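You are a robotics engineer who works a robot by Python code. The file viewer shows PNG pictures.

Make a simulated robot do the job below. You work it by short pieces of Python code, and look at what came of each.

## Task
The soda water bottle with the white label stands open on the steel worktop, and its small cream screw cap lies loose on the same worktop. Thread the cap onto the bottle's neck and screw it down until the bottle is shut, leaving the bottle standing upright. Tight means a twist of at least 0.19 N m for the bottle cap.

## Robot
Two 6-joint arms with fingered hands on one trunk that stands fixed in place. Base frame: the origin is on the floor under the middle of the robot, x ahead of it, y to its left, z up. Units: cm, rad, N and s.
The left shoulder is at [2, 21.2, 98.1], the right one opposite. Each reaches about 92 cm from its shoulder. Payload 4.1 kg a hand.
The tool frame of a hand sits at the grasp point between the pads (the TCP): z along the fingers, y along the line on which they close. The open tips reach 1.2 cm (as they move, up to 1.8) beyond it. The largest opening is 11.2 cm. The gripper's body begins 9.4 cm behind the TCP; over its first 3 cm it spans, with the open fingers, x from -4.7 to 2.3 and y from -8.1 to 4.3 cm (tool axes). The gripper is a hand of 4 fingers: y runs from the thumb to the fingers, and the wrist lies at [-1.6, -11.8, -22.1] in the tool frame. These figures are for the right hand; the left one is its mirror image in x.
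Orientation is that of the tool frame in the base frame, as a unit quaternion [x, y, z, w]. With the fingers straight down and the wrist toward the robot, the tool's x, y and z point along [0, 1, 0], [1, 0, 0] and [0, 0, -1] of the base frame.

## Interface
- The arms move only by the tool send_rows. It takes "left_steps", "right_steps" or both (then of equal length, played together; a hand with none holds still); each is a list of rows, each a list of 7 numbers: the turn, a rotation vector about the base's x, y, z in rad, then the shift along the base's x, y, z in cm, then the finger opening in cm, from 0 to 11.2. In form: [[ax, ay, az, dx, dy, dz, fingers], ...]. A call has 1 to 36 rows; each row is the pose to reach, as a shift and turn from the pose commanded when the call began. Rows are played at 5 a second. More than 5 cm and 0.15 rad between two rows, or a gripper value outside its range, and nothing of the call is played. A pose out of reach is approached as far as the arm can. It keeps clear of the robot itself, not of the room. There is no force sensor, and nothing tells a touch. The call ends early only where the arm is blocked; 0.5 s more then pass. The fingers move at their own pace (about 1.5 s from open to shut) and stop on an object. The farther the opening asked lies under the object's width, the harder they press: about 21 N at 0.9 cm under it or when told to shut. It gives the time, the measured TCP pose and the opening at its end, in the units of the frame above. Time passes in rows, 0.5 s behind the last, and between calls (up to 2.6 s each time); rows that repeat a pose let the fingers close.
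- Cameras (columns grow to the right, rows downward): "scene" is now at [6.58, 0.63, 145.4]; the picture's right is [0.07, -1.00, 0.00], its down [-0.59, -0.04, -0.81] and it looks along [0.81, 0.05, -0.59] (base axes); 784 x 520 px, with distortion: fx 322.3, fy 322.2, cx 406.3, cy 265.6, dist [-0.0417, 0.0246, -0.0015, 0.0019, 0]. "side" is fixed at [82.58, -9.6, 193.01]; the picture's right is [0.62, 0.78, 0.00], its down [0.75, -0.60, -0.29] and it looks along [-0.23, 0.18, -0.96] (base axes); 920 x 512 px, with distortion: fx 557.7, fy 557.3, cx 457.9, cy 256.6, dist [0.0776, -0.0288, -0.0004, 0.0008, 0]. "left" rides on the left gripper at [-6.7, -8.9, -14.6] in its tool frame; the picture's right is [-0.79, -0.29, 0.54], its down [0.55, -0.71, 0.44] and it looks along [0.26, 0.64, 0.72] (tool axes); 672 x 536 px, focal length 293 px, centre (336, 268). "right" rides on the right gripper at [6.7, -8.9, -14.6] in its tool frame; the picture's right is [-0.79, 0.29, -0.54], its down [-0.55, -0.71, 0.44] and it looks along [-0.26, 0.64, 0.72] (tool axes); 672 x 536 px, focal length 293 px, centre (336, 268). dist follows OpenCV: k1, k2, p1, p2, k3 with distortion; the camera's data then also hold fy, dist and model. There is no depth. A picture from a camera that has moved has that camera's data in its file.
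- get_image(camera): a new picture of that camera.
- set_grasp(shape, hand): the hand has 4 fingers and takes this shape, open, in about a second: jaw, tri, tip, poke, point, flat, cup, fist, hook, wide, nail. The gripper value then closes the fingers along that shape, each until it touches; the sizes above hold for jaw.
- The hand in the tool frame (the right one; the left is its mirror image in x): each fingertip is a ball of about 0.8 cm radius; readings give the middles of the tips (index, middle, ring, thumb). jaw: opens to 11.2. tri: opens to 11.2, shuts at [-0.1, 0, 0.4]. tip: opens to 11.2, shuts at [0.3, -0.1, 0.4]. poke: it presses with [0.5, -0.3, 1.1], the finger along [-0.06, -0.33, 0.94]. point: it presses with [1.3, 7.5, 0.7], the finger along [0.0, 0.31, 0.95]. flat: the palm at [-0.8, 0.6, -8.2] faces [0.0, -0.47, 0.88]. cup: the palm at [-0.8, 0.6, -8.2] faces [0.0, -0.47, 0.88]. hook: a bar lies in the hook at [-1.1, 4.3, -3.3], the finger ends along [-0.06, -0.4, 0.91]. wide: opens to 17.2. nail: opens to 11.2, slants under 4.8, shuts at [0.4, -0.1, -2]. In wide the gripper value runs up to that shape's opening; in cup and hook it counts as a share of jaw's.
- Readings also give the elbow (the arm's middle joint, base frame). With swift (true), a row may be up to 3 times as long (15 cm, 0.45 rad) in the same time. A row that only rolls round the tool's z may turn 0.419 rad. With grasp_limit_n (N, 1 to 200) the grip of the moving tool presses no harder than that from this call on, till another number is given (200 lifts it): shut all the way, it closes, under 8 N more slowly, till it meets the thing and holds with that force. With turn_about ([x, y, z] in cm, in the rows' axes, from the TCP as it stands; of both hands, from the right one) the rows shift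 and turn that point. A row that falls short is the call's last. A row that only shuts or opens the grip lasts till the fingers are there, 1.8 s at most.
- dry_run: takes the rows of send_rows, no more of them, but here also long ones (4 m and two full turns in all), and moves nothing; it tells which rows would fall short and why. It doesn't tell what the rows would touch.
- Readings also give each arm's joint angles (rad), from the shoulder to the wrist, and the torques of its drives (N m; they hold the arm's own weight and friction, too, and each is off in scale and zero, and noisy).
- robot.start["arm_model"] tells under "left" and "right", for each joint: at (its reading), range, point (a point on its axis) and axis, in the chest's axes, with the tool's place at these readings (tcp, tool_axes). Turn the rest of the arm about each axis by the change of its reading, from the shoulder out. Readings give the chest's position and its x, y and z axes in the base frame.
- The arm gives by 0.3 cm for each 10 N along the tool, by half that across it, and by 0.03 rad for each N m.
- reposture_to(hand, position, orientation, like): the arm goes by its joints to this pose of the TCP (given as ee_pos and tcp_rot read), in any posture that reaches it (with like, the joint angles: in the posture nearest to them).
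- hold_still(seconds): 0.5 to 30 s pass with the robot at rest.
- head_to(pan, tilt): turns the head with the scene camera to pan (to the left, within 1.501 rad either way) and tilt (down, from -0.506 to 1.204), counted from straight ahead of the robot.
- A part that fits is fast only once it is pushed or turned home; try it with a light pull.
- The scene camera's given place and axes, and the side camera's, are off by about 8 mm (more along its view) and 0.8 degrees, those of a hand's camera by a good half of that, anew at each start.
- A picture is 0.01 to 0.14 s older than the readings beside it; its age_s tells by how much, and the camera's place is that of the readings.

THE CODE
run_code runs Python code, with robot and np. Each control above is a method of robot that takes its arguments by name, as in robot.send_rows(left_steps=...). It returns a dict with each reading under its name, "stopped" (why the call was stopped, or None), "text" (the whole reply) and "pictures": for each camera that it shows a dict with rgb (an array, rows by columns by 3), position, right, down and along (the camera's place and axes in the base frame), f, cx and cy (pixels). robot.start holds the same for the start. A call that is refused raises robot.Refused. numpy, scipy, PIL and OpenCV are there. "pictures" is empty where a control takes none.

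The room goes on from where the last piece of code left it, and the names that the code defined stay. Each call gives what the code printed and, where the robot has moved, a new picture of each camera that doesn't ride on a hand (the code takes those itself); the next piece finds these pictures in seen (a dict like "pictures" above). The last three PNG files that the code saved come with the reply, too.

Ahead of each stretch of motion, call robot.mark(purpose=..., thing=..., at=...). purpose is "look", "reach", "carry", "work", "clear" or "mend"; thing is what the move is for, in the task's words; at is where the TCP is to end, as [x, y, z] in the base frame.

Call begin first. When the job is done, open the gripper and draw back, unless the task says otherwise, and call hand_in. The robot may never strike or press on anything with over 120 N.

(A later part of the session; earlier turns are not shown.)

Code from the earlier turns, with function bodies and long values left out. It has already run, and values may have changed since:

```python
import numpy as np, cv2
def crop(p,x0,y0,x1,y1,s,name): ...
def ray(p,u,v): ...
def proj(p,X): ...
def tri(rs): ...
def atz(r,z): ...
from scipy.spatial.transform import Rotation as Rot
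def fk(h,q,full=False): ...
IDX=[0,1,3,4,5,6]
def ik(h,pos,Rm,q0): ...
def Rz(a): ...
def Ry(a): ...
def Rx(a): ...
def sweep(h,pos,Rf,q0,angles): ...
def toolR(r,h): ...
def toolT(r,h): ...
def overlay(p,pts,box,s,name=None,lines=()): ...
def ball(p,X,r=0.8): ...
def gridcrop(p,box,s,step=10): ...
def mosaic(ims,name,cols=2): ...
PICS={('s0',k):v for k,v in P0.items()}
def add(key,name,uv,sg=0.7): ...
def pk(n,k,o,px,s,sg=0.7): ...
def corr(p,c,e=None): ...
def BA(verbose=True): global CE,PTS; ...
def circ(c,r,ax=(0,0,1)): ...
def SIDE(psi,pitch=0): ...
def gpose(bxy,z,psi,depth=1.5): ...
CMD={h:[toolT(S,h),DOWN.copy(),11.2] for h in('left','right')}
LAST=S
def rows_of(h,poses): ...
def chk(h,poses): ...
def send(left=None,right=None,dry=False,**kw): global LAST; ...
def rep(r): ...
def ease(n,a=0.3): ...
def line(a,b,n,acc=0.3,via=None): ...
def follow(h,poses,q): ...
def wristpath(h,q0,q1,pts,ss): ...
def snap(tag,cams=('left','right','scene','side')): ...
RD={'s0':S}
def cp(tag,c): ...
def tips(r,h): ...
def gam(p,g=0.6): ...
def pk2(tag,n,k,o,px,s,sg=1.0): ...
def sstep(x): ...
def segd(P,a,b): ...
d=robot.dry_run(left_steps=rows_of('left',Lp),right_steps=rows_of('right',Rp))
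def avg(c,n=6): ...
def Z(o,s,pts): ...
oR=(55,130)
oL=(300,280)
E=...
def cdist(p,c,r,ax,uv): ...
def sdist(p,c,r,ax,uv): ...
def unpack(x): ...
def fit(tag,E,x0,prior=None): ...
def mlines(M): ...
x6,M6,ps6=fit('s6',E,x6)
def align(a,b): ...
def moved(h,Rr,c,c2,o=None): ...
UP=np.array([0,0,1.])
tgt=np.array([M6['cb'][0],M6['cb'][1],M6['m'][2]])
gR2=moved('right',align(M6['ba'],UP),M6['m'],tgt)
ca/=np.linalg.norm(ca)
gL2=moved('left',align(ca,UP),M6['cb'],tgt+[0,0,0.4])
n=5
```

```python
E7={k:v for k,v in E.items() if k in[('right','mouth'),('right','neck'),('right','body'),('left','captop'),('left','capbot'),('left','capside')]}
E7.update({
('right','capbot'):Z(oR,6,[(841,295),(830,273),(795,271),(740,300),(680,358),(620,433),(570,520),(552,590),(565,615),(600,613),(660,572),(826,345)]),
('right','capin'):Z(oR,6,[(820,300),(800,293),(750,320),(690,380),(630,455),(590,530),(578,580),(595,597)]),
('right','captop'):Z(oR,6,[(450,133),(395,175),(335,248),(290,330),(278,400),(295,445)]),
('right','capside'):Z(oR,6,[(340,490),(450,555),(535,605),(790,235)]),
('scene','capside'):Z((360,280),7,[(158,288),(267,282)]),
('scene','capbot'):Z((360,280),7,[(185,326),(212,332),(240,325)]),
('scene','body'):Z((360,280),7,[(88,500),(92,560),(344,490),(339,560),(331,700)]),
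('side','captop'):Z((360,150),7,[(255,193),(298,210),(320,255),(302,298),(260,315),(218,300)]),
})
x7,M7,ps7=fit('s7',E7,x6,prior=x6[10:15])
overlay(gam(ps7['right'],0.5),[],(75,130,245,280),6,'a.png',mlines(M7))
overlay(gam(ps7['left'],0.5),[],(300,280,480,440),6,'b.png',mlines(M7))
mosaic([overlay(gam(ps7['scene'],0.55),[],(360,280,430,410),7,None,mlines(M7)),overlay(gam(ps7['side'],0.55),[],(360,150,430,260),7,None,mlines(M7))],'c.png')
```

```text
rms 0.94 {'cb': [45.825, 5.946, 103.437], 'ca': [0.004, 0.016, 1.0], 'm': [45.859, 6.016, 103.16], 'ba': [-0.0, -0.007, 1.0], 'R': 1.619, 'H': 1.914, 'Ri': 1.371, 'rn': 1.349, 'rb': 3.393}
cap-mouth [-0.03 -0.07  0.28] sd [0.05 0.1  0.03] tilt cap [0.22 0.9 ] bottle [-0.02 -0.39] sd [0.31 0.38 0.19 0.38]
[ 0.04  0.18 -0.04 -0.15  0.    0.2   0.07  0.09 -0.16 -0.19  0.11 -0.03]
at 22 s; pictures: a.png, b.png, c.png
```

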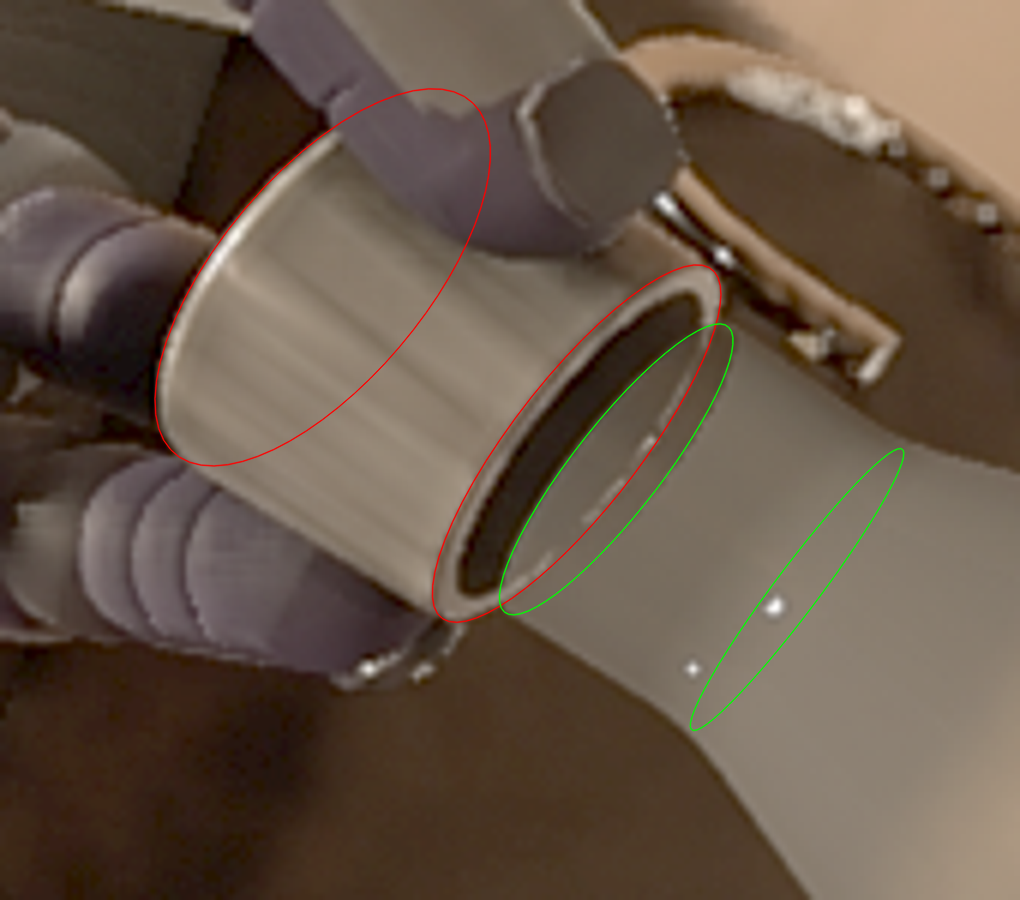

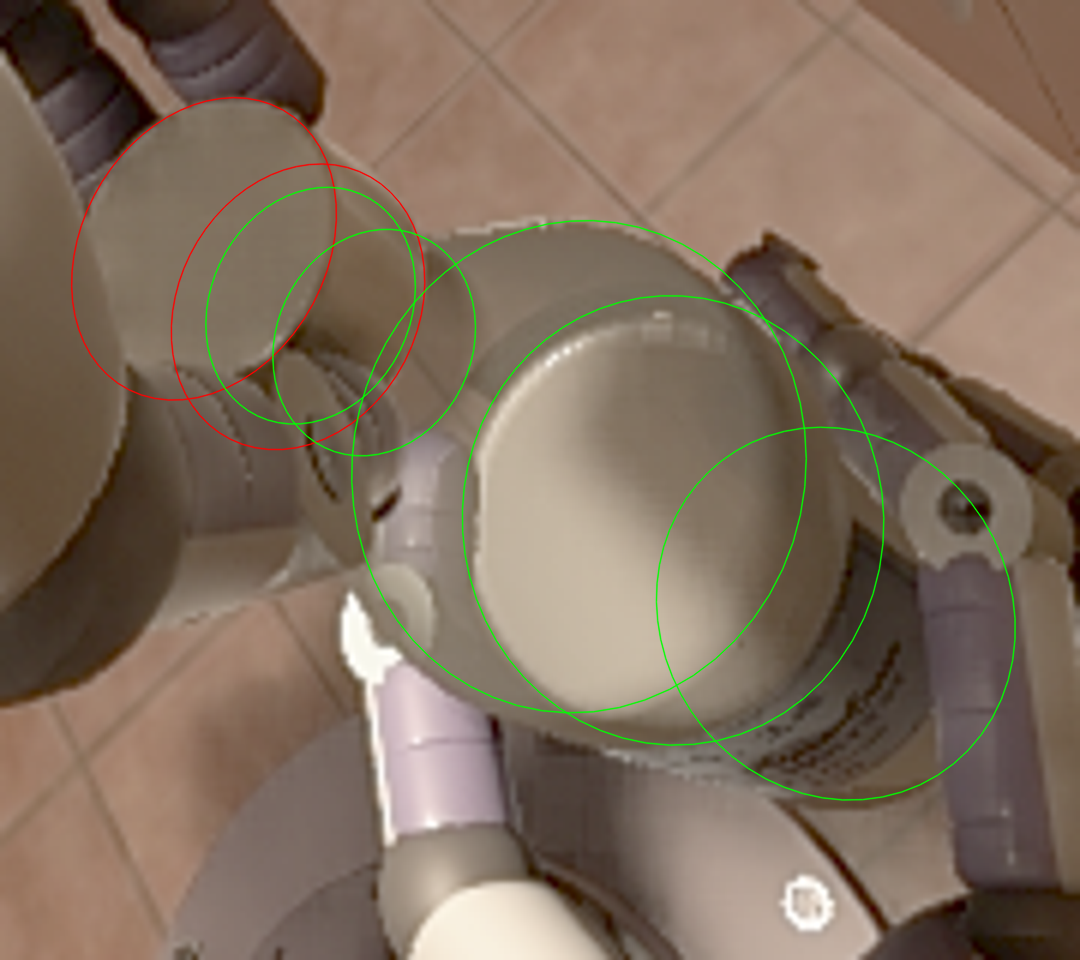

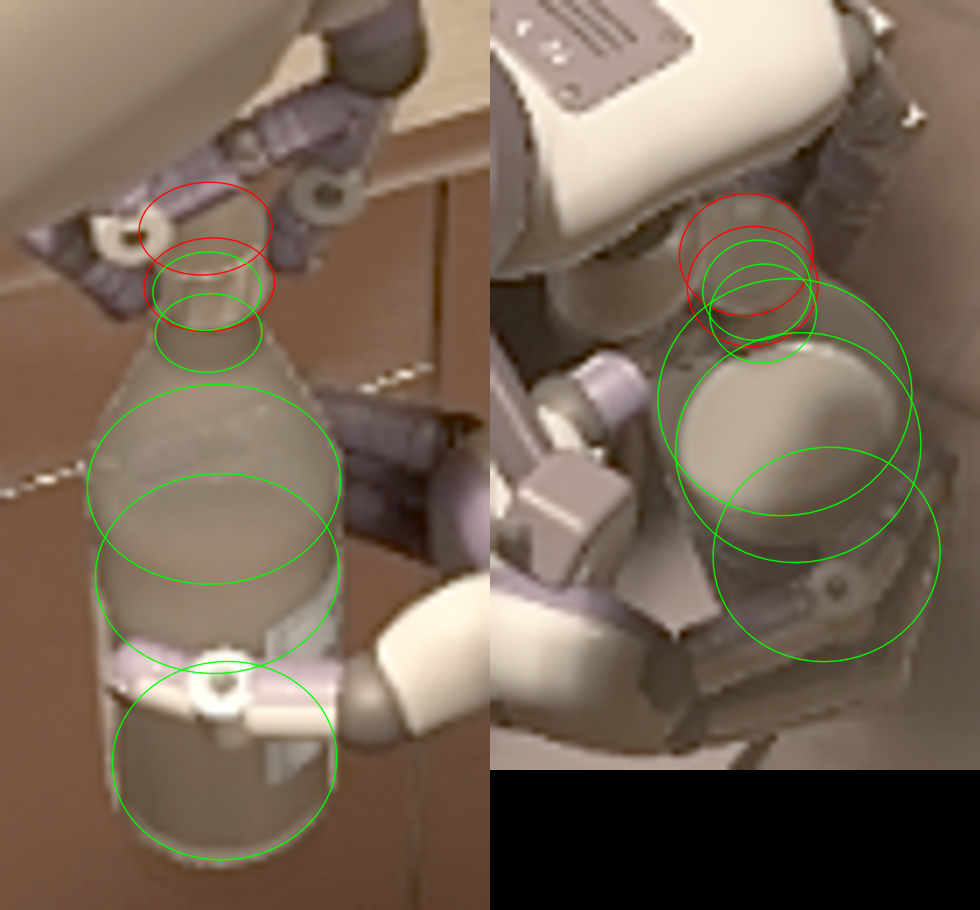

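```python
print([k for k in d.keys()])
g=[CMD['left'][0]+[0.01,0.03,-1.15],CMD['left'][1],1.2]
send(line(CMD['left'],g,5,0.45))
def look(tag,n=4):
    for c in('left','right'): PICS[(tag,c)]=avg(c,n)
    RD[tag]=LAST
    overlay(gam(cp(tag,'right'),0.5),[],(85,130,275,280),6,'a.png')
    overlay(gam(cp(tag,'left'),0.5),[],(300,280,460,420),5,'b.png')
look('s8')
```

```text
['stopped', 'text', 'every row is in reach', 'left fingertips at the last pose, as now bent (base frame)', 'right fingertips at the last pose, as now bent (base frame)', 'pictures']
t 23.0 stopped None
left [ 45.98   5.87 104.21] err [-0.04 -0.14  0.38] rot err deg [ 0.03 -0.03 -0.24] open 2.5
   q [-0.764, 0.773, 0.0, 1.299, -0.599, 1.899, 2.588] tau [-3.46, -13.3, 0.41, -4.5, -0.66, 0.21, 0.07]
   tips [[-0.85, 2.05, 0.42], [1.12, 2.04, 0.39], [2.79, -2.38, -6.28], [-0.04, -1.97, 0.29]]
right [45.46  7.77 92.13] err [-0.21 -0.04 -0.13] rot err deg [0.2  0.25 0.1 ] open 5.1
   q [-0.23, 0.892, 0.0, 2.44, -0.717, -1.391, 1.234] tau [-7.06, -22.71, 0.2, -4.81, -1.83, -4.22, 0.35]
   tips [[0.83, 3.35, 0.42], [-1.07, 3.29, 0.39], [-3.11, 3.52, 0.01], [-0.1, -3.28, 0.31]]
at 23 s; pictures: scene, side, a.png, b.png
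```

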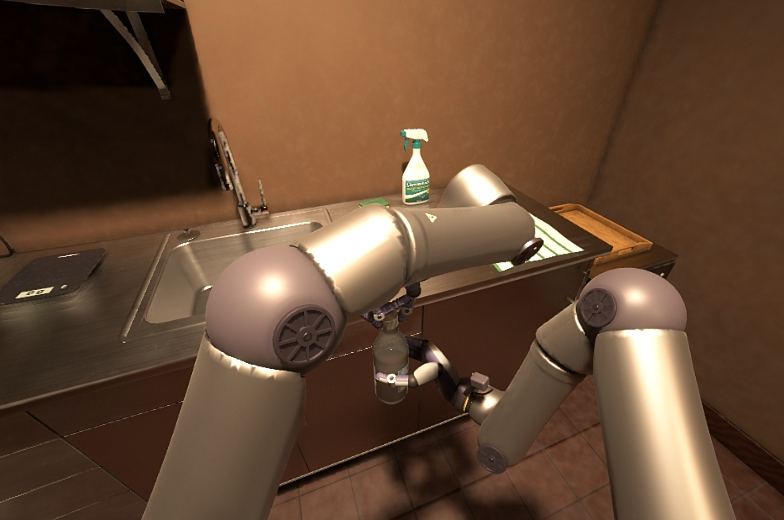

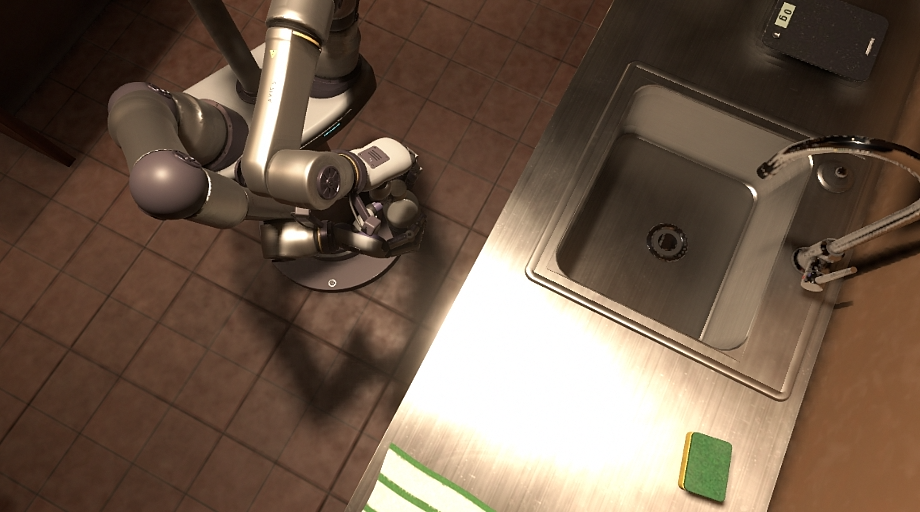

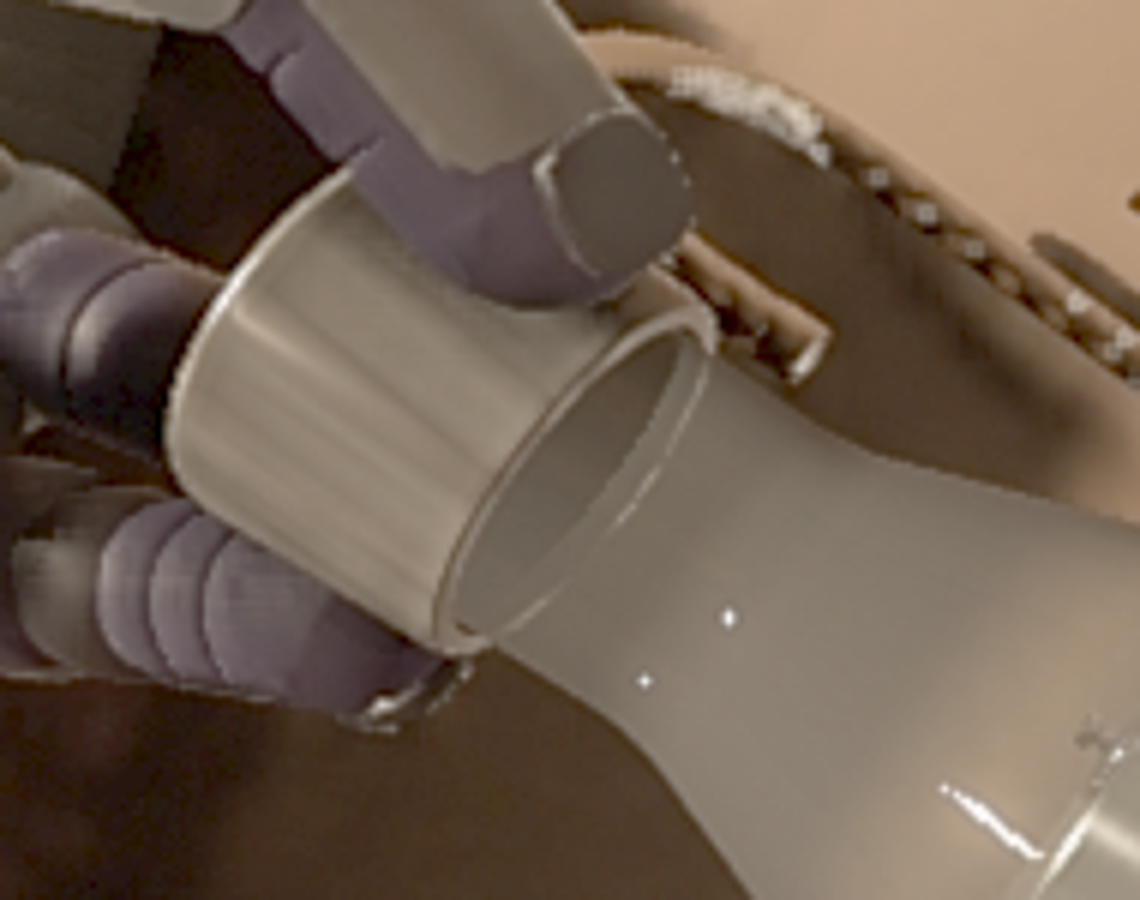

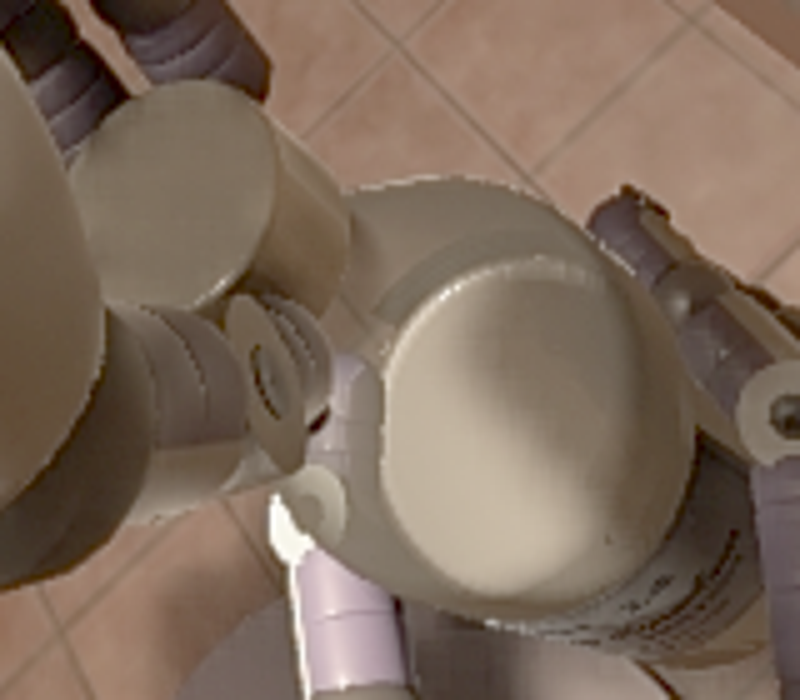

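```python
overlay(gam(cp('s8','right'),0.5),[],(145,165,235,265),11,'a.png')
PICS[('s8','scene')]=avg('scene');PICS[('s8','side')]=avg('side')
overlay(gam(cp('s8','right'),0.5),[],(230,200,530,470),4,'b.png')
mosaic([overlay(gam(cp('s8','scene'),0.55),[],(360,280,430,410),7),overlay(gam(cp('s8','side'),0.55),[],(360,150,430,260),7)],'c.png')
def wrench(h,r,r0):
    T,Rt,pts,ax=fk(h,r[h+'_joint angles'],True)
    J=np.array([np.r_[np.cross(ax[i],(T-pts[i])/100),ax[i]] for i in IDX])
    dt=(np.array(r[h+'_joint torques'])-np.array(r0[h+'_joint torques']))[IDX]
    sg=np.array([.15,.2,.15,.08,.08,.04])
    A=np.vstack([J/sg[:,None],np.diag([1/30,1/30,1/30,1/1,1/1,1/1])])
    return np.linalg.lstsq(A,np.r_[-dt/sg,np.zeros(6)],rcond=None)[0]
print(wrench('left',RD['s8'],RD['s7']),wrench('right',RD['s8'],RD['s7']))
```

```text
[ 0.5  -1.79  5.99  0.31  0.08  0.03] [-0.37  1.22 -6.   -0.1   0.13 -0.32]
at 23 s; pictures: a.png, b.png, c.png
```

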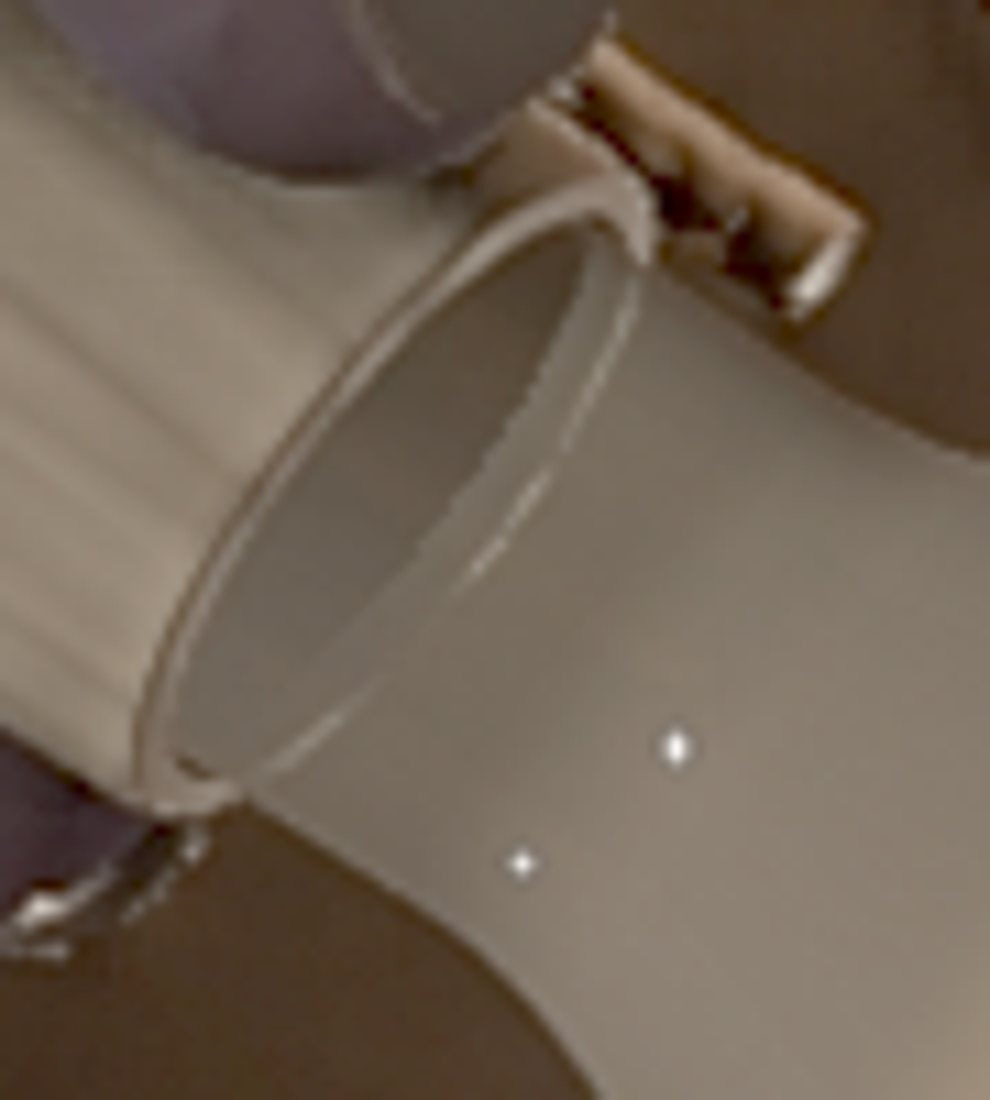

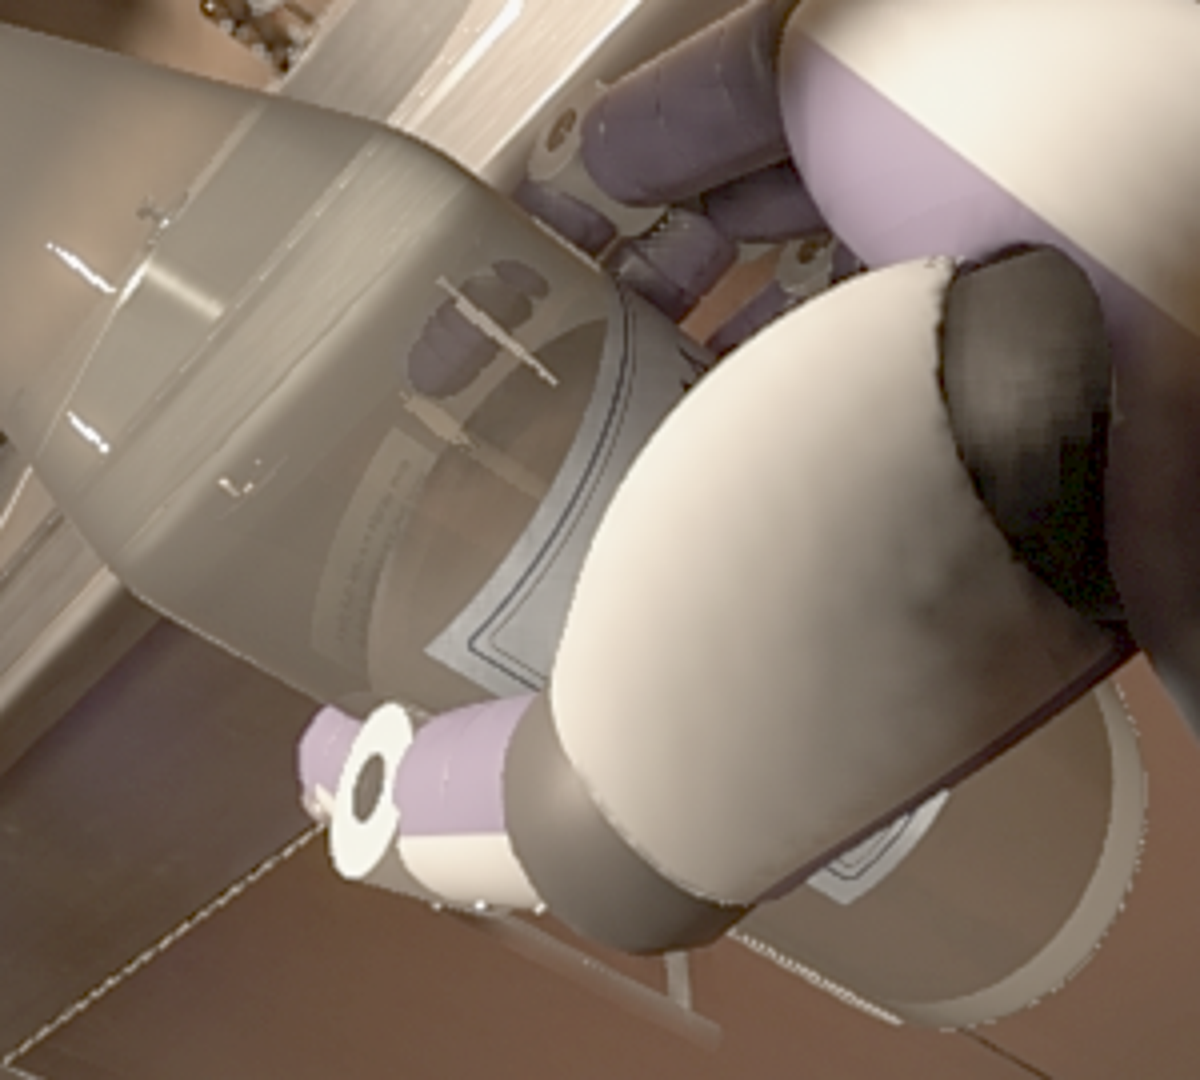

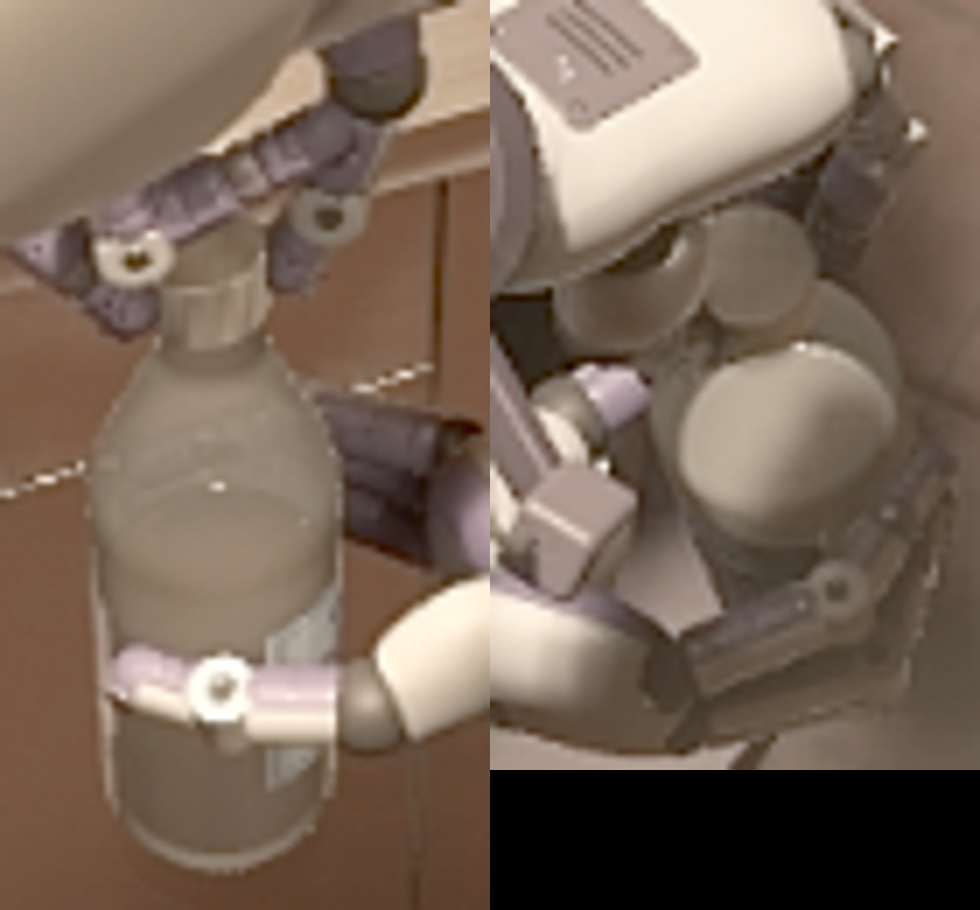

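```python
CT=np.array([0.11,0.13,0.4])
def turn(deg,dz,n,acc=0.2,o=None,shift=(0,0,0)):
    p,R,o0=CMD['left']; c=p+R@CT; out=[]
    for s in ease(n,acc):
        Q=Rz(-deg*s); out.append([c+Q@(p-c)+(np.array([0,0,dz])+shift)*s,Q@R,o0 if o is None else o])
    return out
robot.mark(purpose='work',thing='screw cap: turn it clockwise onto the bottle',at=[float(v) for v in CMD['left'][0]-[0,0,0.3]])
Lp=turn(120,-0.1,18); print(chk('left',Lp))
send(Lp); look('s9')
print(wrench('right',RD['s9'],RD['s7']))
```

```text
(np.float64(0.026584452295344348), 0.14544410433286095)
t 27.1 stopped None
left [ 45.76   6.15 103.84] err [0.04 0.08 0.11] rot err deg [ 0.14 -0.04  0.05] open 2.51
   q [-0.609, 0.201, 0.0, 2.129, -0.935, 0.508, 0.916] tau [-3.08, -8.47, 0.38, -7.08, -1.11, -0.47, 0.12]
   tips [[-0.8, 2.08, 0.36], [1.12, 2.04, 0.39], [2.79, -2.38, -6.28], [-0.04, -1.97, 0.29]]
right [45.63  7.75 92.2 ] err [-0.04 -0.06 -0.06] rot err deg [-0.09  0.18  0.16] open 5.11
   q [-0.234, 0.885, 0.0, 2.442, -0.712, -1.386, 1.232] tau [-6.6, -19.77, 0.11, -3.3, -1.16, -2.72, 0.12]
   tips [[0.83, 3.35, 0.42], [-1.07, 3.29, 0.39], [-3.06, 3.33, 0.03], [-0.02, -3.34, 0.24]]
[ 1.2  -0.37 -0.53  0.14 -0.01  0.36]
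at 27 s; pictures: scene, side, a.png, b.png
```

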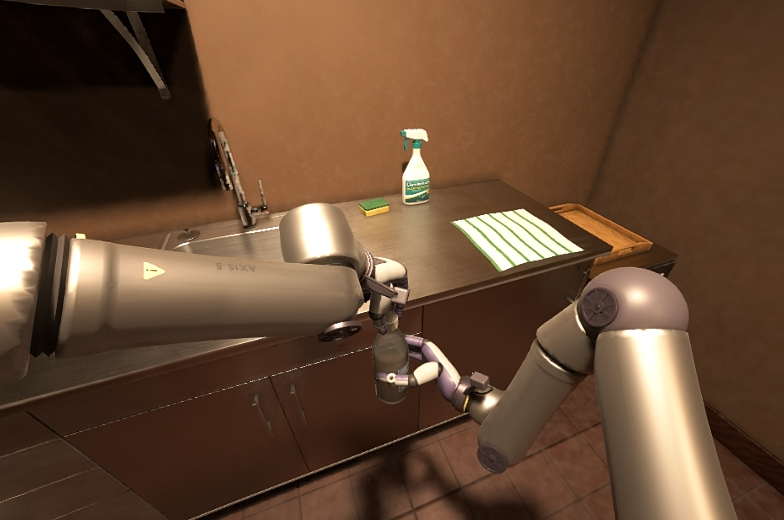

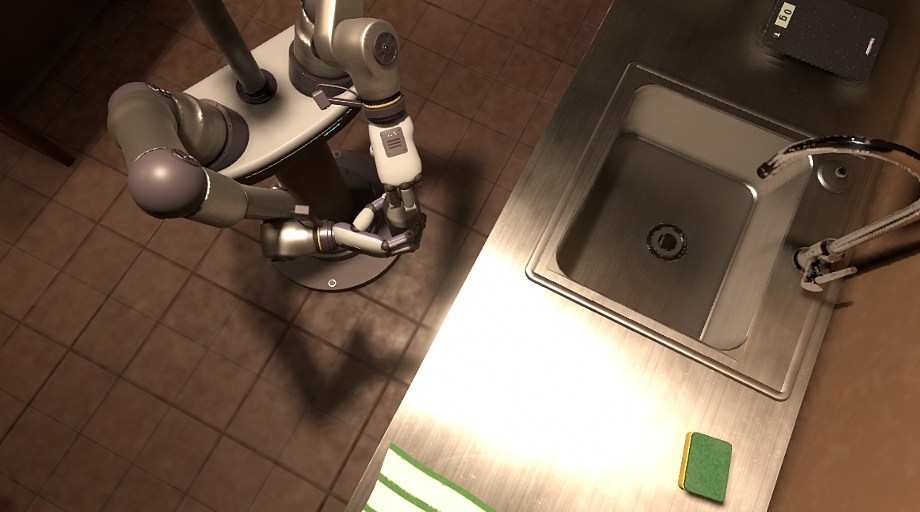

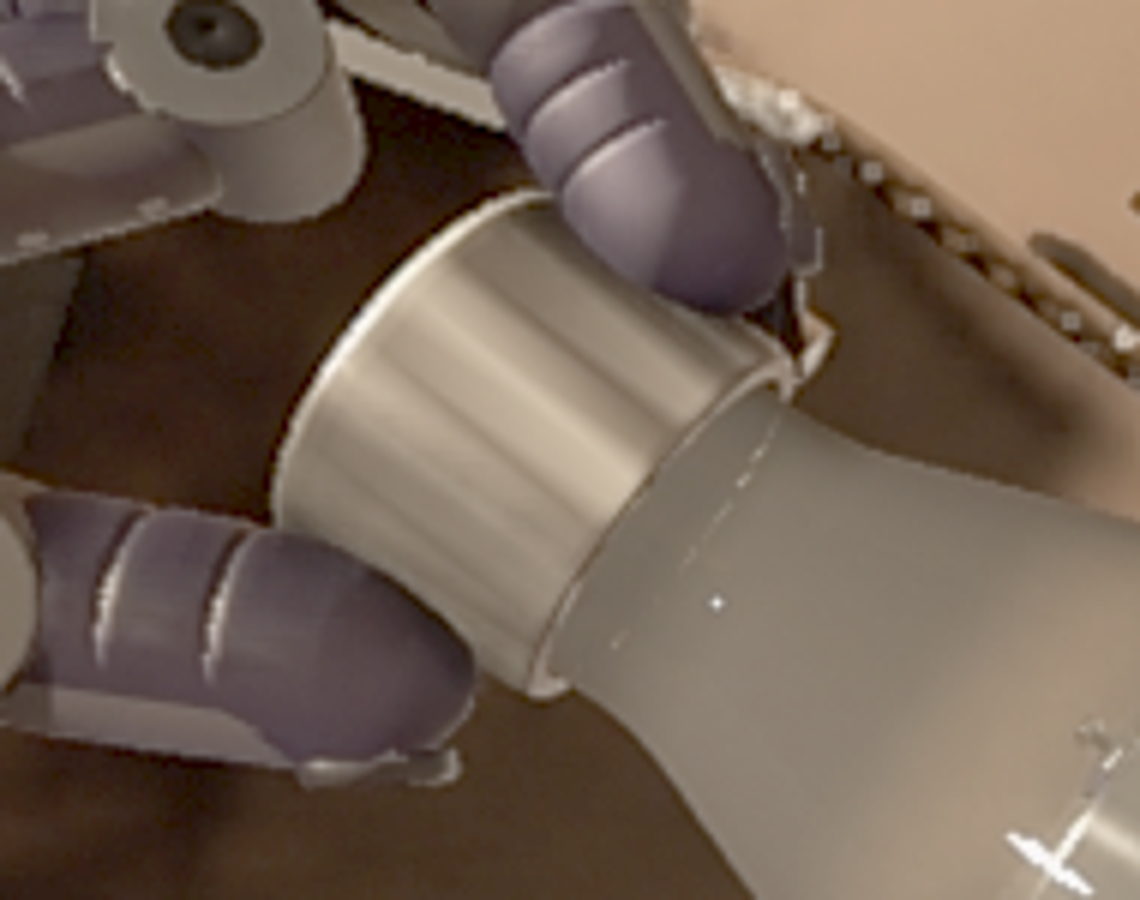

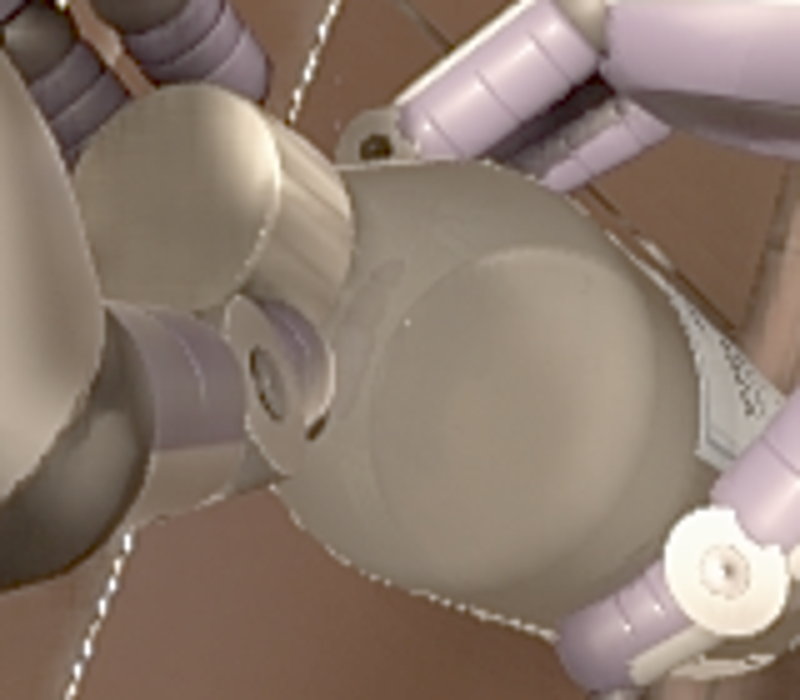

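```python
Lp=turn(125,-0.15,19)
for i,l in enumerate(Lp): l[0]=l[0]+[0,0,-0.35*sstep((i+1)/6)]
print(chk('left',Lp))
d=robot.dry_run(left_steps=rows_of('left',Lp)); print(d['text'][:200])
if 'every row is in reach' in d['text']:
    send(Lp); look('s10')
    print(wrench('right',RD['s10'],RD['s7']))
```

```text
(np.float64(0.09702546866053764), 0.14353036611795544)
every row is in reach
left fingertips at the last pose, as now bent (base frame): [[43.8, 5.8, 102.9], [44.9, 4.3, 102.9], [49.6, 5.5, 109.5], [47.6, 7.5, 102.9]]
t 31.4 stopped None
left [ 45.94   6.37 103.26] err [0.01 0.08 0.03] rot err deg [ 0.09  0.19 -0.03] open 2.47
   q [-0.421, 0.805, 0.0, 0.866, 0.284, 1.929, -1.976] tau [-6.15, -17.59, 0.33, -6.33, -0.21, 0.48, 0.15]
   tips [[-0.81, 2.06, 0.42], [1.12, 2.04, 0.39], [2.79, -2.38, -6.28], [-0.08, -1.97, 0.29]]
right [45.64  7.76 92.24] err [-0.03 -0.05 -0.02] rot err deg [-0.2   0.18  0.04] open 5.11
   q [-0.236, 0.883, 0.0, 2.442, -0.71, -1.384, 1.232] tau [-5.96, -18.29, 0.28, -2.76, -1.03, -2.33, 0.05]
   tips [[0.83, 3.35, 0.42], [-1.07, 3.29, 0.39], [-3.06, 3.33, 0.03], [0.0, -3.23, 0.3]]
[ 1.49  0.26  3.38 -0.39  0.22  0.31]
at 31 s; pictures: scene, side, a.png, b.png
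```

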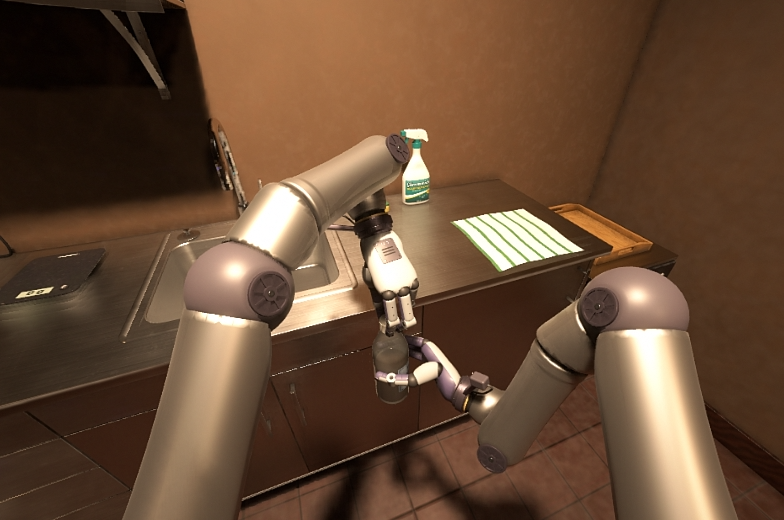

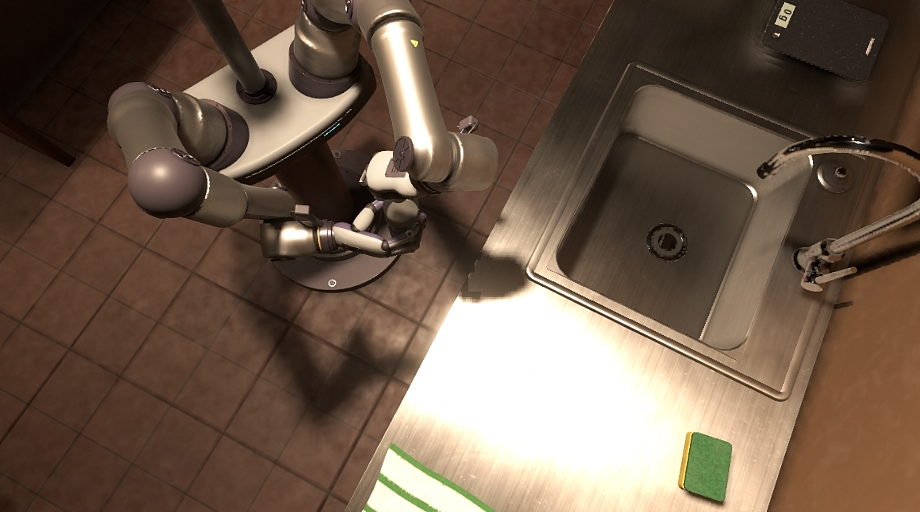

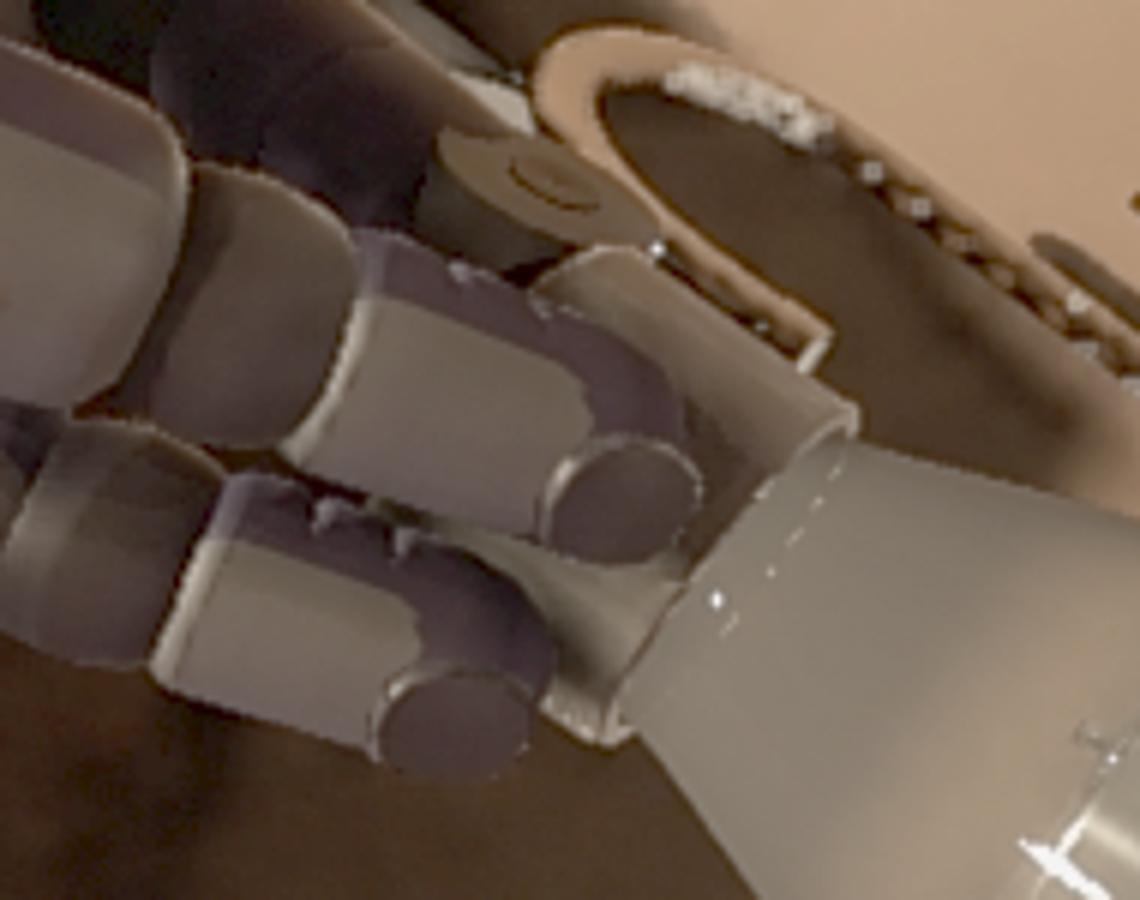

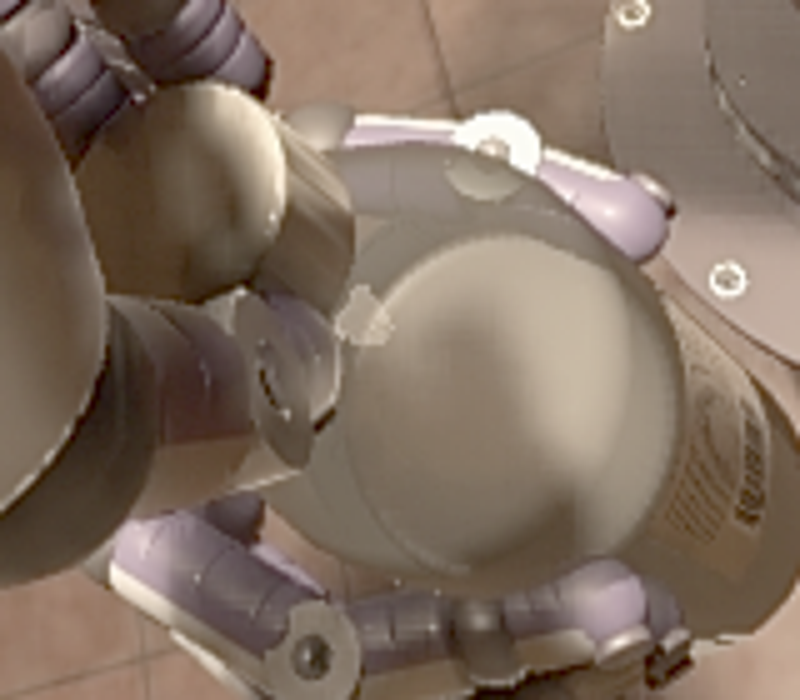

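```python
AX=np.array([45.87,6.06,0])
def rturn(deg,dz,n,acc=0.4):
    p,R,o=CMD['right']; out=[]
    for s in ease(n,acc):
        Q=Rz(deg*s); out.append([AX+Q@(p-AX)+np.array([0,0,dz])*s,Q@R,o])
    return out
follow('right',rturn(60,0.3,5,0.05),LAST['right_joint angles'])
Rp=rturn(28,0.3,7); print(chk('right',Rp))
d=robot.dry_run(right_steps=rows_of('right',Rp)); print(d['text'][:100])
if 'every row is in reach' in d['text']:
    send(None,Rp); look('s11')
    print(wrench('left',RD['s11'],RD['s10']))
```

```text
[45.34  7.74 92.31] [-0.14  0.88  0.    2.33 -1.02 -1.25  1.36] 0.0
   [44.98  7.58 92.38] [-0.06  0.91  0.    2.16 -1.39 -1.19  1.57] 0.0
   [44.67  7.35 92.44] [-0.02  0.97  0.    1.95 -1.72 -1.22  1.81] 0.0
   [44.42  7.06 92.5 ] [-0.01  1.07  0.    1.7  -1.98 -1.34  2.03] 0.0
   [44.26  6.76 92.56] [-0.03  1.17  0.    1.44 -2.15 -1.51  2.18] 0.0
(np.float64(0.21689605608911383), 0.11635528346628865)
every row is in reach
right fingertips at the last pose, as now bent (base frame): [[47.3, 9.6, 93.5
t 33.3 stopped None
left [ 45.91   6.36 103.39] err [-0.02  0.07  0.16] rot err deg [ 0.04  0.09 -0.03] open 2.46
   q [-0.421, 0.805, 0.0, 0.864, 0.284, 1.93, -1.974] tau [-5.51, -16.78, 0.46, -5.66, -0.55, 0.44, 0.09]
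   tips [[-0.81, 2.06, 0.42], [1.12, 2.04, 0.39], [2.79, -2.38, -6.28], [-0.08, -1.97, 0.29]]
right [44.84  7.38 92.56] err [-0.03 -0.13  0.  ] rot err deg [ 0.06  0.08 -0.23] open 5.09
   q [-0.035, 0.927, 0.0, 2.103, -1.501, -1.185, 1.646] tau [-7.04, -21.89, 0.12, -3.44, -0.25, -3.14, 0.08]
   tips [[0.83, 3.35, 0.42], [-1.07, 3.29, 0.39], [-3.06, 3.33, 0.03], [0.0, -3.23, 0.3]]
[ 1.8  -1.22  3.23  0.07  0.4  -0.08]
at 33 s; pictures: scene, side, a.png, b.png
```

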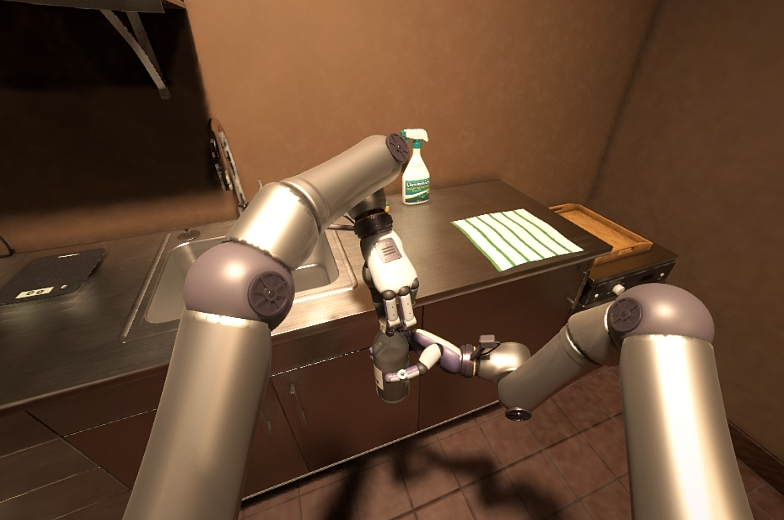

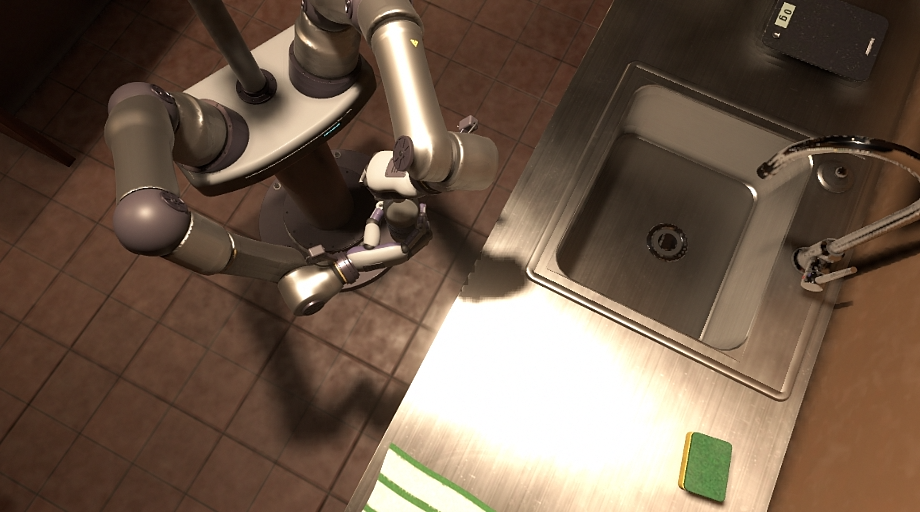

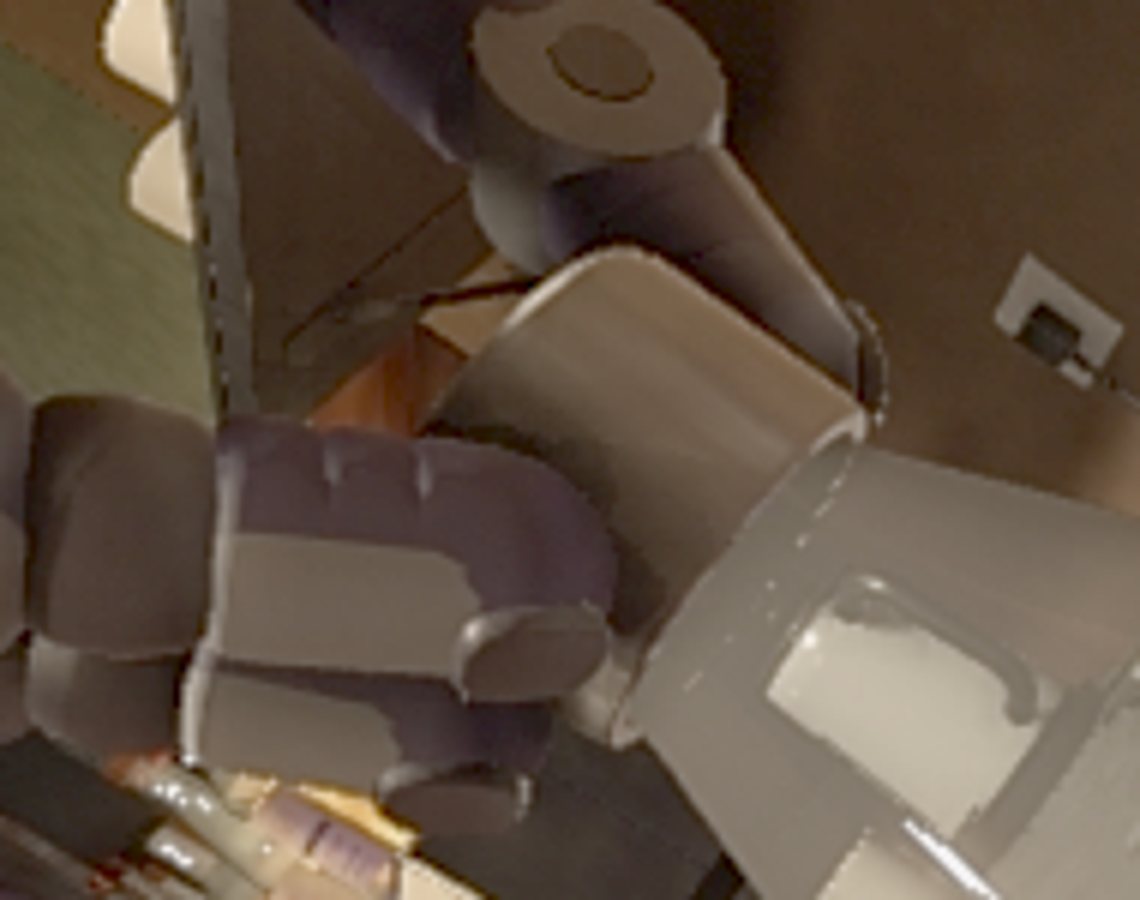

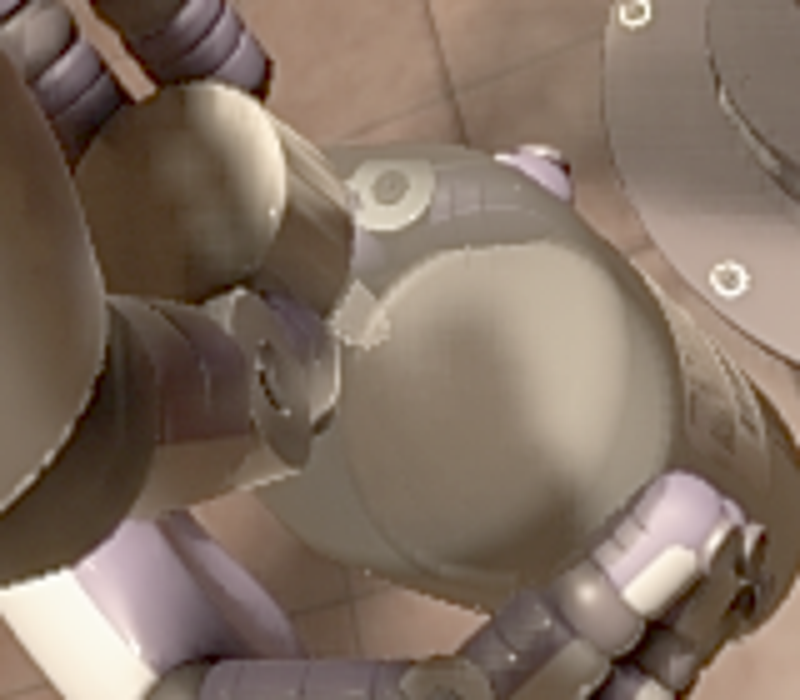

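```python
Rp=rturn(30,0.08,7)
q,_=ik('right',Rp[-1][0],Rp[-1][1],LAST['right_joint angles']); P=fk('right',q,True)[2]
print('wrist to edge',60.9-P[5][:2]@[0.917,0.399],P[5])
d=robot.dry_run(right_steps=rows_of('right',Rp)); print(d['text'][:100])
if 'every row is in reach' in d['text']:
    send(None,Rp); look('s12',8)
    print(wrench('left',RD['s12'],RD['s11']))
    mosaic([overlay(gam(PICS[(t,'left')],0.5),[],(310,290,380,355),7) for t in('s9','s10','s11','s12')],'c.png')
```

```text
wrist to edge 12.593462442579195 [ 58.68 -13.78  91.72]
every row is in reach
right fingertips at the last pose, as now bent (base frame): [[45.3, 9.9, 93.6
t 35.2 stopped None
left [ 45.91   6.37 103.44] err [-0.02  0.08  0.21] rot err deg [0.04 0.09 0.07] open 2.47
   q [-0.421, 0.805, 0.0, 0.862, 0.284, 1.932, -1.972] tau [-5.39, -16.43, 0.46, -5.29, -0.51, 0.32, 0.08]
   tips [[-0.8, 2.0, 0.42], [1.12, 2.04, 0.39], [2.79, -2.38, -6.28], [0.09, -2.05, 0.36]]
right [44.1   6.7  92.51] err [-0.18 -0.12 -0.13] rot err deg [-0.46 -0.02  0.1 ] open 5.05
   q [-0.026, 1.145, 0.0, 1.497, -2.131, -1.471, 2.159] tau [-7.93, -24.59, 0.03, -4.69, 2.0, -3.01, 0.1]
   tips [[0.83, 3.35, 0.42], [-1.11, 3.16, 0.45], [-3.06, 3.33, 0.03], [0.0, -3.23, 0.3]]
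[ 1.84 -0.23  1.82  0.14  0.34 -0.17]
at 35 s; pictures: scene, side, a.png, b.png, c.png
```

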